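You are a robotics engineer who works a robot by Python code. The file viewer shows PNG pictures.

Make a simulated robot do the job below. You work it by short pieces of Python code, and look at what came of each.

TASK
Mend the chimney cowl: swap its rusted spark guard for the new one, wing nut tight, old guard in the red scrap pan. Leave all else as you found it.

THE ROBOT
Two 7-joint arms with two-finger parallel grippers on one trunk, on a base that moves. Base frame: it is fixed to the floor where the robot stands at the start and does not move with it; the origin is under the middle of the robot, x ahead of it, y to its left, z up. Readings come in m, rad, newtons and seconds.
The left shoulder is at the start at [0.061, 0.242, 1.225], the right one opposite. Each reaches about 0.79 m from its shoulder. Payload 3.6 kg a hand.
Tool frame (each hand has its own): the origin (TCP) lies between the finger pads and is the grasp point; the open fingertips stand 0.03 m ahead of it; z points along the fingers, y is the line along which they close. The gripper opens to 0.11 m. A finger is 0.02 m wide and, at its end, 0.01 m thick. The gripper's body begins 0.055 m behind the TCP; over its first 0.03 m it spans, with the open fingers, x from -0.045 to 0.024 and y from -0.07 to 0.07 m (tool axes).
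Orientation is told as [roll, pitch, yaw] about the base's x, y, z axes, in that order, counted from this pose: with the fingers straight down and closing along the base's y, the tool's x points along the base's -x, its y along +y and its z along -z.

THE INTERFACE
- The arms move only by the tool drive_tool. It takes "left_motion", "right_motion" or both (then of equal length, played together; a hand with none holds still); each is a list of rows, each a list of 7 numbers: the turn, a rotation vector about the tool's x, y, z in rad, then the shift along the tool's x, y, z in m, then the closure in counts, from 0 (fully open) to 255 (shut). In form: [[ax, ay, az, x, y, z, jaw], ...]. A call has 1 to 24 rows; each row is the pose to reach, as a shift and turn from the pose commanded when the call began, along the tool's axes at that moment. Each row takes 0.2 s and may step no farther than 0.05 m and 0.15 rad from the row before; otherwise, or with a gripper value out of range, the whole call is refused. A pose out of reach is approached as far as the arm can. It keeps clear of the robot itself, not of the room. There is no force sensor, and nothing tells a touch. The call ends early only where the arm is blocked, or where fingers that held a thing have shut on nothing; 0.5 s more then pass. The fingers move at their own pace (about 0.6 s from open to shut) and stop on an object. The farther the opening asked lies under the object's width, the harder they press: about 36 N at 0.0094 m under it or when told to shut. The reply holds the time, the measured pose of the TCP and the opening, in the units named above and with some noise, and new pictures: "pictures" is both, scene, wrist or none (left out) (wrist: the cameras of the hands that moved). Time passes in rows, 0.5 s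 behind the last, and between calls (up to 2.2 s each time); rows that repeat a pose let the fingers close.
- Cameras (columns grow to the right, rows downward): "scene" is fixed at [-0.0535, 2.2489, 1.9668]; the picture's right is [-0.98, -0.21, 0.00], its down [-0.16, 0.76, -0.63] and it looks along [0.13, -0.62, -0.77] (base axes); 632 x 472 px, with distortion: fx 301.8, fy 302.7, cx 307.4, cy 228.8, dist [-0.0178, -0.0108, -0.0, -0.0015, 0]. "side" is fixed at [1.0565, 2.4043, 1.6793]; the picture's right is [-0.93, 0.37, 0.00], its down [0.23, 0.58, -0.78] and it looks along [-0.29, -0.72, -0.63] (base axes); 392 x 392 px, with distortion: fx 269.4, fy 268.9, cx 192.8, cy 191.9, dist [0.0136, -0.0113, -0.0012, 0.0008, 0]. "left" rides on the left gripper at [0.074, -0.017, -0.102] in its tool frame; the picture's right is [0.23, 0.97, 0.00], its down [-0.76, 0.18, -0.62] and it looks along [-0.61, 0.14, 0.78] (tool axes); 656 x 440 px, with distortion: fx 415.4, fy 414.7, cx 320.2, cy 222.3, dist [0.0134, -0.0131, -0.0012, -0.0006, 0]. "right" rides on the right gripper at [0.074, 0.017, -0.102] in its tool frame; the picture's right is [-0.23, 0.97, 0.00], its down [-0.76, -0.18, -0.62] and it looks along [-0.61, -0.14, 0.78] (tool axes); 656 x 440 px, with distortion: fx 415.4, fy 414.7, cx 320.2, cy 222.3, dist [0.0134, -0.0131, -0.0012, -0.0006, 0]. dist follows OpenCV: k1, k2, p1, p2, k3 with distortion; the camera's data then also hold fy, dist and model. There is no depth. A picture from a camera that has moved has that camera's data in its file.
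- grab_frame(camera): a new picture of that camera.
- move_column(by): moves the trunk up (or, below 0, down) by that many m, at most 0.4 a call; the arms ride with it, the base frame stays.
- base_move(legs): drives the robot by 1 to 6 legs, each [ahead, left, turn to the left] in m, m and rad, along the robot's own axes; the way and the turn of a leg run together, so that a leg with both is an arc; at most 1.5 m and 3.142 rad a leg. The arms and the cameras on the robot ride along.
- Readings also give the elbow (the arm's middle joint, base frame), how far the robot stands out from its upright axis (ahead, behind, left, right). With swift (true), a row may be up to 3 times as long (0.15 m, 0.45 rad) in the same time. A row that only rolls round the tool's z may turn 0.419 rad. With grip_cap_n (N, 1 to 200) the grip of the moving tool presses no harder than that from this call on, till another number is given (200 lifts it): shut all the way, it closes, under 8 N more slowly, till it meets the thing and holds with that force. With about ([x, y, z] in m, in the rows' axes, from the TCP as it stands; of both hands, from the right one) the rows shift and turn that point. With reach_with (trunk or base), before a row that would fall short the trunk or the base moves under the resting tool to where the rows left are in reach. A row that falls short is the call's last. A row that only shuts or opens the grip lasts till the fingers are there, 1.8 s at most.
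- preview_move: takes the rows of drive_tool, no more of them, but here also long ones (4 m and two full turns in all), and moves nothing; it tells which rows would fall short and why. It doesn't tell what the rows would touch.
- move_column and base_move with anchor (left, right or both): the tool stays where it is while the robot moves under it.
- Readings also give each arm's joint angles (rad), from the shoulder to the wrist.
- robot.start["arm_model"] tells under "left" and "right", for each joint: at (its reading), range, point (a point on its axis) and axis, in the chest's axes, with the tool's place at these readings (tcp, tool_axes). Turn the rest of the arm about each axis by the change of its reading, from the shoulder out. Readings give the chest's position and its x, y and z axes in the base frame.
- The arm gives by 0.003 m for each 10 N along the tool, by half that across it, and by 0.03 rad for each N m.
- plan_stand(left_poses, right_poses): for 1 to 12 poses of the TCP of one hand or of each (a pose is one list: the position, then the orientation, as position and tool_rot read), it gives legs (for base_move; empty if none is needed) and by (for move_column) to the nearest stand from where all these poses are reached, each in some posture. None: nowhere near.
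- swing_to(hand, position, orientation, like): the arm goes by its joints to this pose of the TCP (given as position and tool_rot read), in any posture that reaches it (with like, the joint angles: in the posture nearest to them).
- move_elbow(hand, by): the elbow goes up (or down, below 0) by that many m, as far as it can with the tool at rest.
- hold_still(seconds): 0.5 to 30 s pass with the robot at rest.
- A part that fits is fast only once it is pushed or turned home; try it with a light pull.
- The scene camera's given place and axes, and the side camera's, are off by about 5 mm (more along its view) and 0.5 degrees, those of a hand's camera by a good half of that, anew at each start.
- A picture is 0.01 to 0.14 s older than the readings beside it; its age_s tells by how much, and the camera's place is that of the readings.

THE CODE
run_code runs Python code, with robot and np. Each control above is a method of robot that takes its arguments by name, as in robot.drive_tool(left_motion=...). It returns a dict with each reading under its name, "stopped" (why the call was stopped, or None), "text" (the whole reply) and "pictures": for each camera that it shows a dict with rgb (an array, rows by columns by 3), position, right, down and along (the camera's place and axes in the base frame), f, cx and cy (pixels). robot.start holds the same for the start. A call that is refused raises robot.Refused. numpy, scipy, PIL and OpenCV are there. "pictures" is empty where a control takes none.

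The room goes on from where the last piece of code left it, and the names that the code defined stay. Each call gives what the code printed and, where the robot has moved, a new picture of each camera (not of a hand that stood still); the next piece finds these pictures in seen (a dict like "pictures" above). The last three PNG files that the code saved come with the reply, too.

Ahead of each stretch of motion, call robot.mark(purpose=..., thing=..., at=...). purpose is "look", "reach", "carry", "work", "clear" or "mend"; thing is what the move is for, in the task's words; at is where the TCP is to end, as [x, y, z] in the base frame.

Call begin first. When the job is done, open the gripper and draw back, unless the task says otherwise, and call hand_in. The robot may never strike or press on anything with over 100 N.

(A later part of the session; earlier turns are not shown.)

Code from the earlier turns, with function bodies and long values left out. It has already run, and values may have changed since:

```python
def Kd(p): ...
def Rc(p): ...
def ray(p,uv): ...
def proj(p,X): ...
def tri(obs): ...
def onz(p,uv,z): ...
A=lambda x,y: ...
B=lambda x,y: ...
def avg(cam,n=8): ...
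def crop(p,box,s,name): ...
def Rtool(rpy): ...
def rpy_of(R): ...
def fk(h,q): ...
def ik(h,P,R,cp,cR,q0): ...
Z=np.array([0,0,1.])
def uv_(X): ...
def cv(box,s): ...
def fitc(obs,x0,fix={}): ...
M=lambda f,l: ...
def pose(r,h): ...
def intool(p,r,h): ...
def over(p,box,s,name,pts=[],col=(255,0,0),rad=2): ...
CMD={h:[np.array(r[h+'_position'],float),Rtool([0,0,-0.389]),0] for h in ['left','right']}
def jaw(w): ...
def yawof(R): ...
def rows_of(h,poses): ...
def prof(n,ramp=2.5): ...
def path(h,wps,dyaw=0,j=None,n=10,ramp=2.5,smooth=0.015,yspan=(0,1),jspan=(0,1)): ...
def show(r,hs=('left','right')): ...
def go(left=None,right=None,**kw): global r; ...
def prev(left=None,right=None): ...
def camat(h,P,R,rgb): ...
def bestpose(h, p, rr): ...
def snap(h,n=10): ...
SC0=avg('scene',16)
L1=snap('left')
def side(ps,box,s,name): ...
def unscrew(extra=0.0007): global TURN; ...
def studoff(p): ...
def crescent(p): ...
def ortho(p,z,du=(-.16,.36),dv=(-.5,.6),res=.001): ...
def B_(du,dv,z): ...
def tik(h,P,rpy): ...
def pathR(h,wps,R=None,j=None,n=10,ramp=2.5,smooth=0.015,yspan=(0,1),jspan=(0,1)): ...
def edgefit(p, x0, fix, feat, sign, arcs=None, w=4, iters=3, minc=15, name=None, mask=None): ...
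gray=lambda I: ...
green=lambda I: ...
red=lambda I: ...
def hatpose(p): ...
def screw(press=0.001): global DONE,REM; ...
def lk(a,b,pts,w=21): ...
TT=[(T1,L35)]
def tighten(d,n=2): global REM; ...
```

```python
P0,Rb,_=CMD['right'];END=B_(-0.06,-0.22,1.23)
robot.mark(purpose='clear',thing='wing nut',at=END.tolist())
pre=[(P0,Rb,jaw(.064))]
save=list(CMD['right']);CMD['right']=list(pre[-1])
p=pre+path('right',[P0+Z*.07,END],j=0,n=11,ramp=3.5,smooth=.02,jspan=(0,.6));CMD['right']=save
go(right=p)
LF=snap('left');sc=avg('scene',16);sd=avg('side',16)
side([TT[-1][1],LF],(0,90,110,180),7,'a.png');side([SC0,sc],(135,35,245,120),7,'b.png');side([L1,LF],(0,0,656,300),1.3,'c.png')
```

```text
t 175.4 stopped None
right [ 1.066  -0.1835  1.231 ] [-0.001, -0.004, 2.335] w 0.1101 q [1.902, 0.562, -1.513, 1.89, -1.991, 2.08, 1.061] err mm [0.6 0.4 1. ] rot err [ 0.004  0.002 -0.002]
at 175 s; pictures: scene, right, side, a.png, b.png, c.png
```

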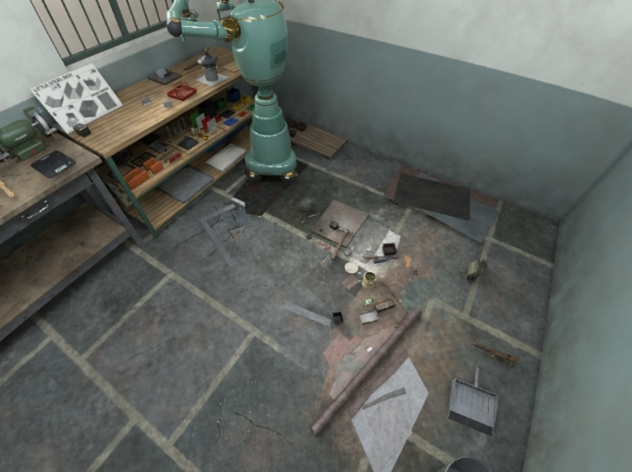

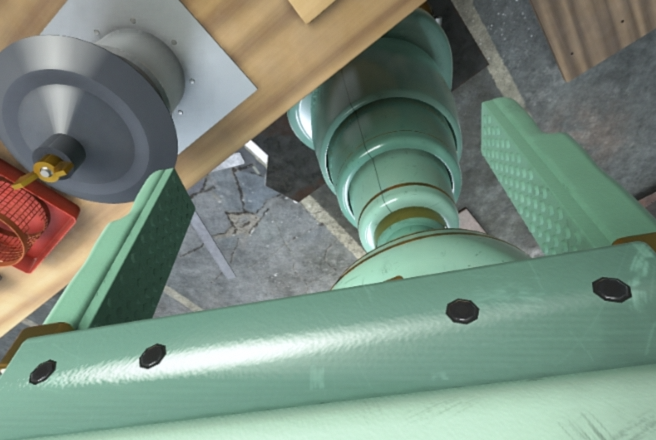

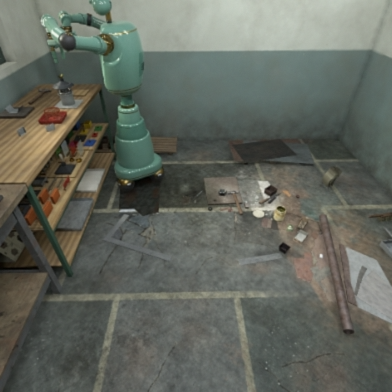

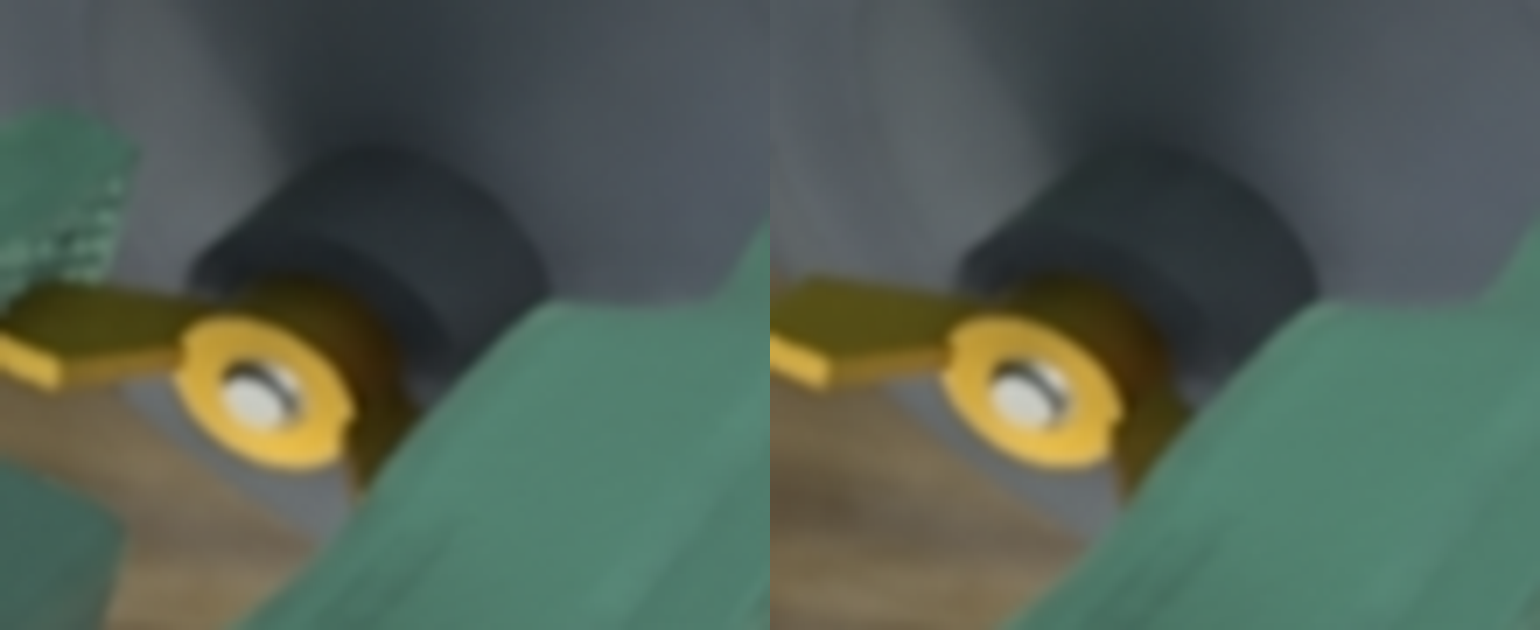

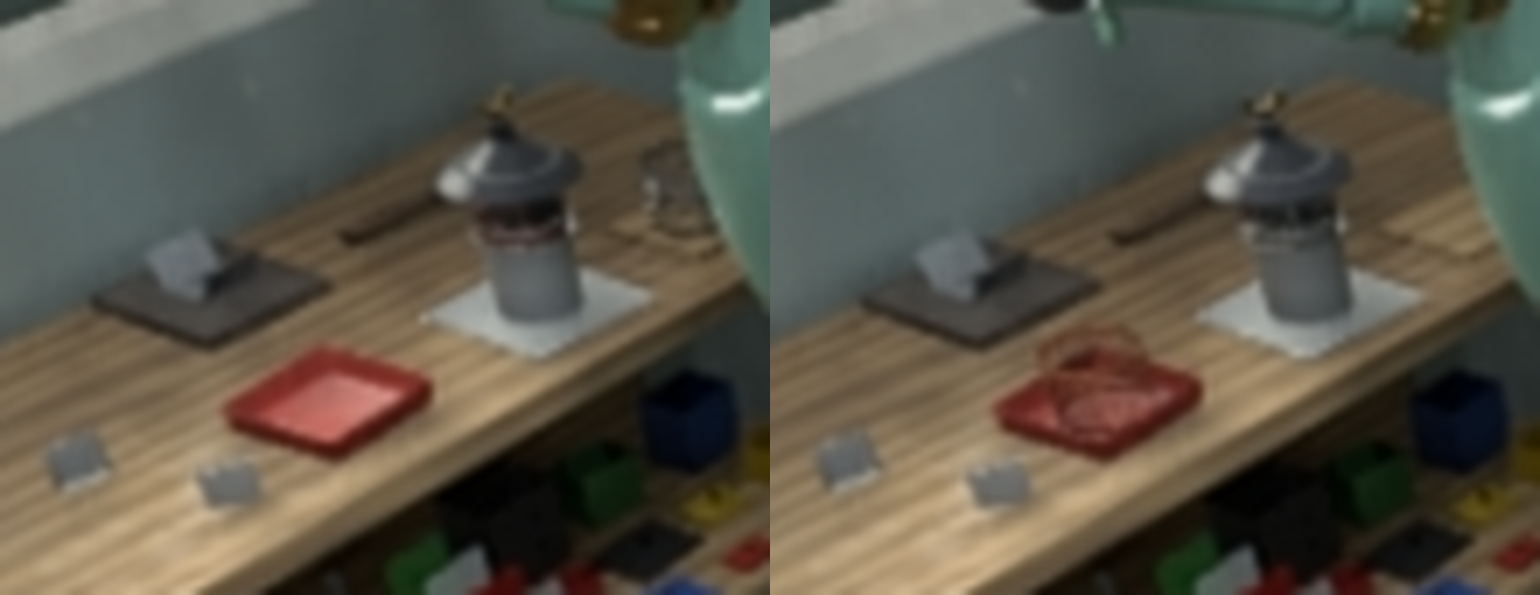

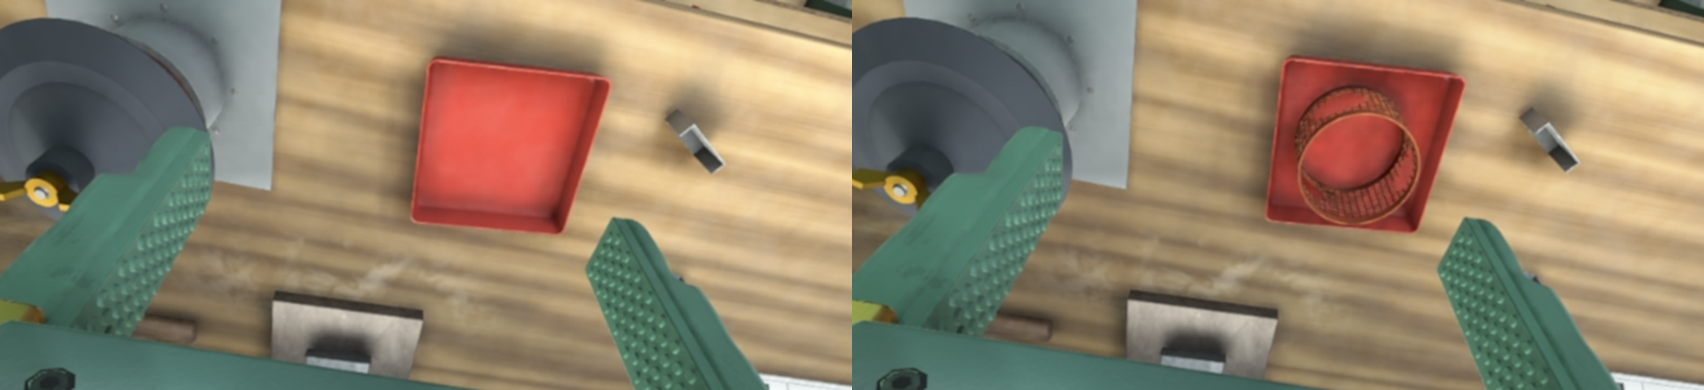

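Request:
hand_in()

```text
Handed in.
```

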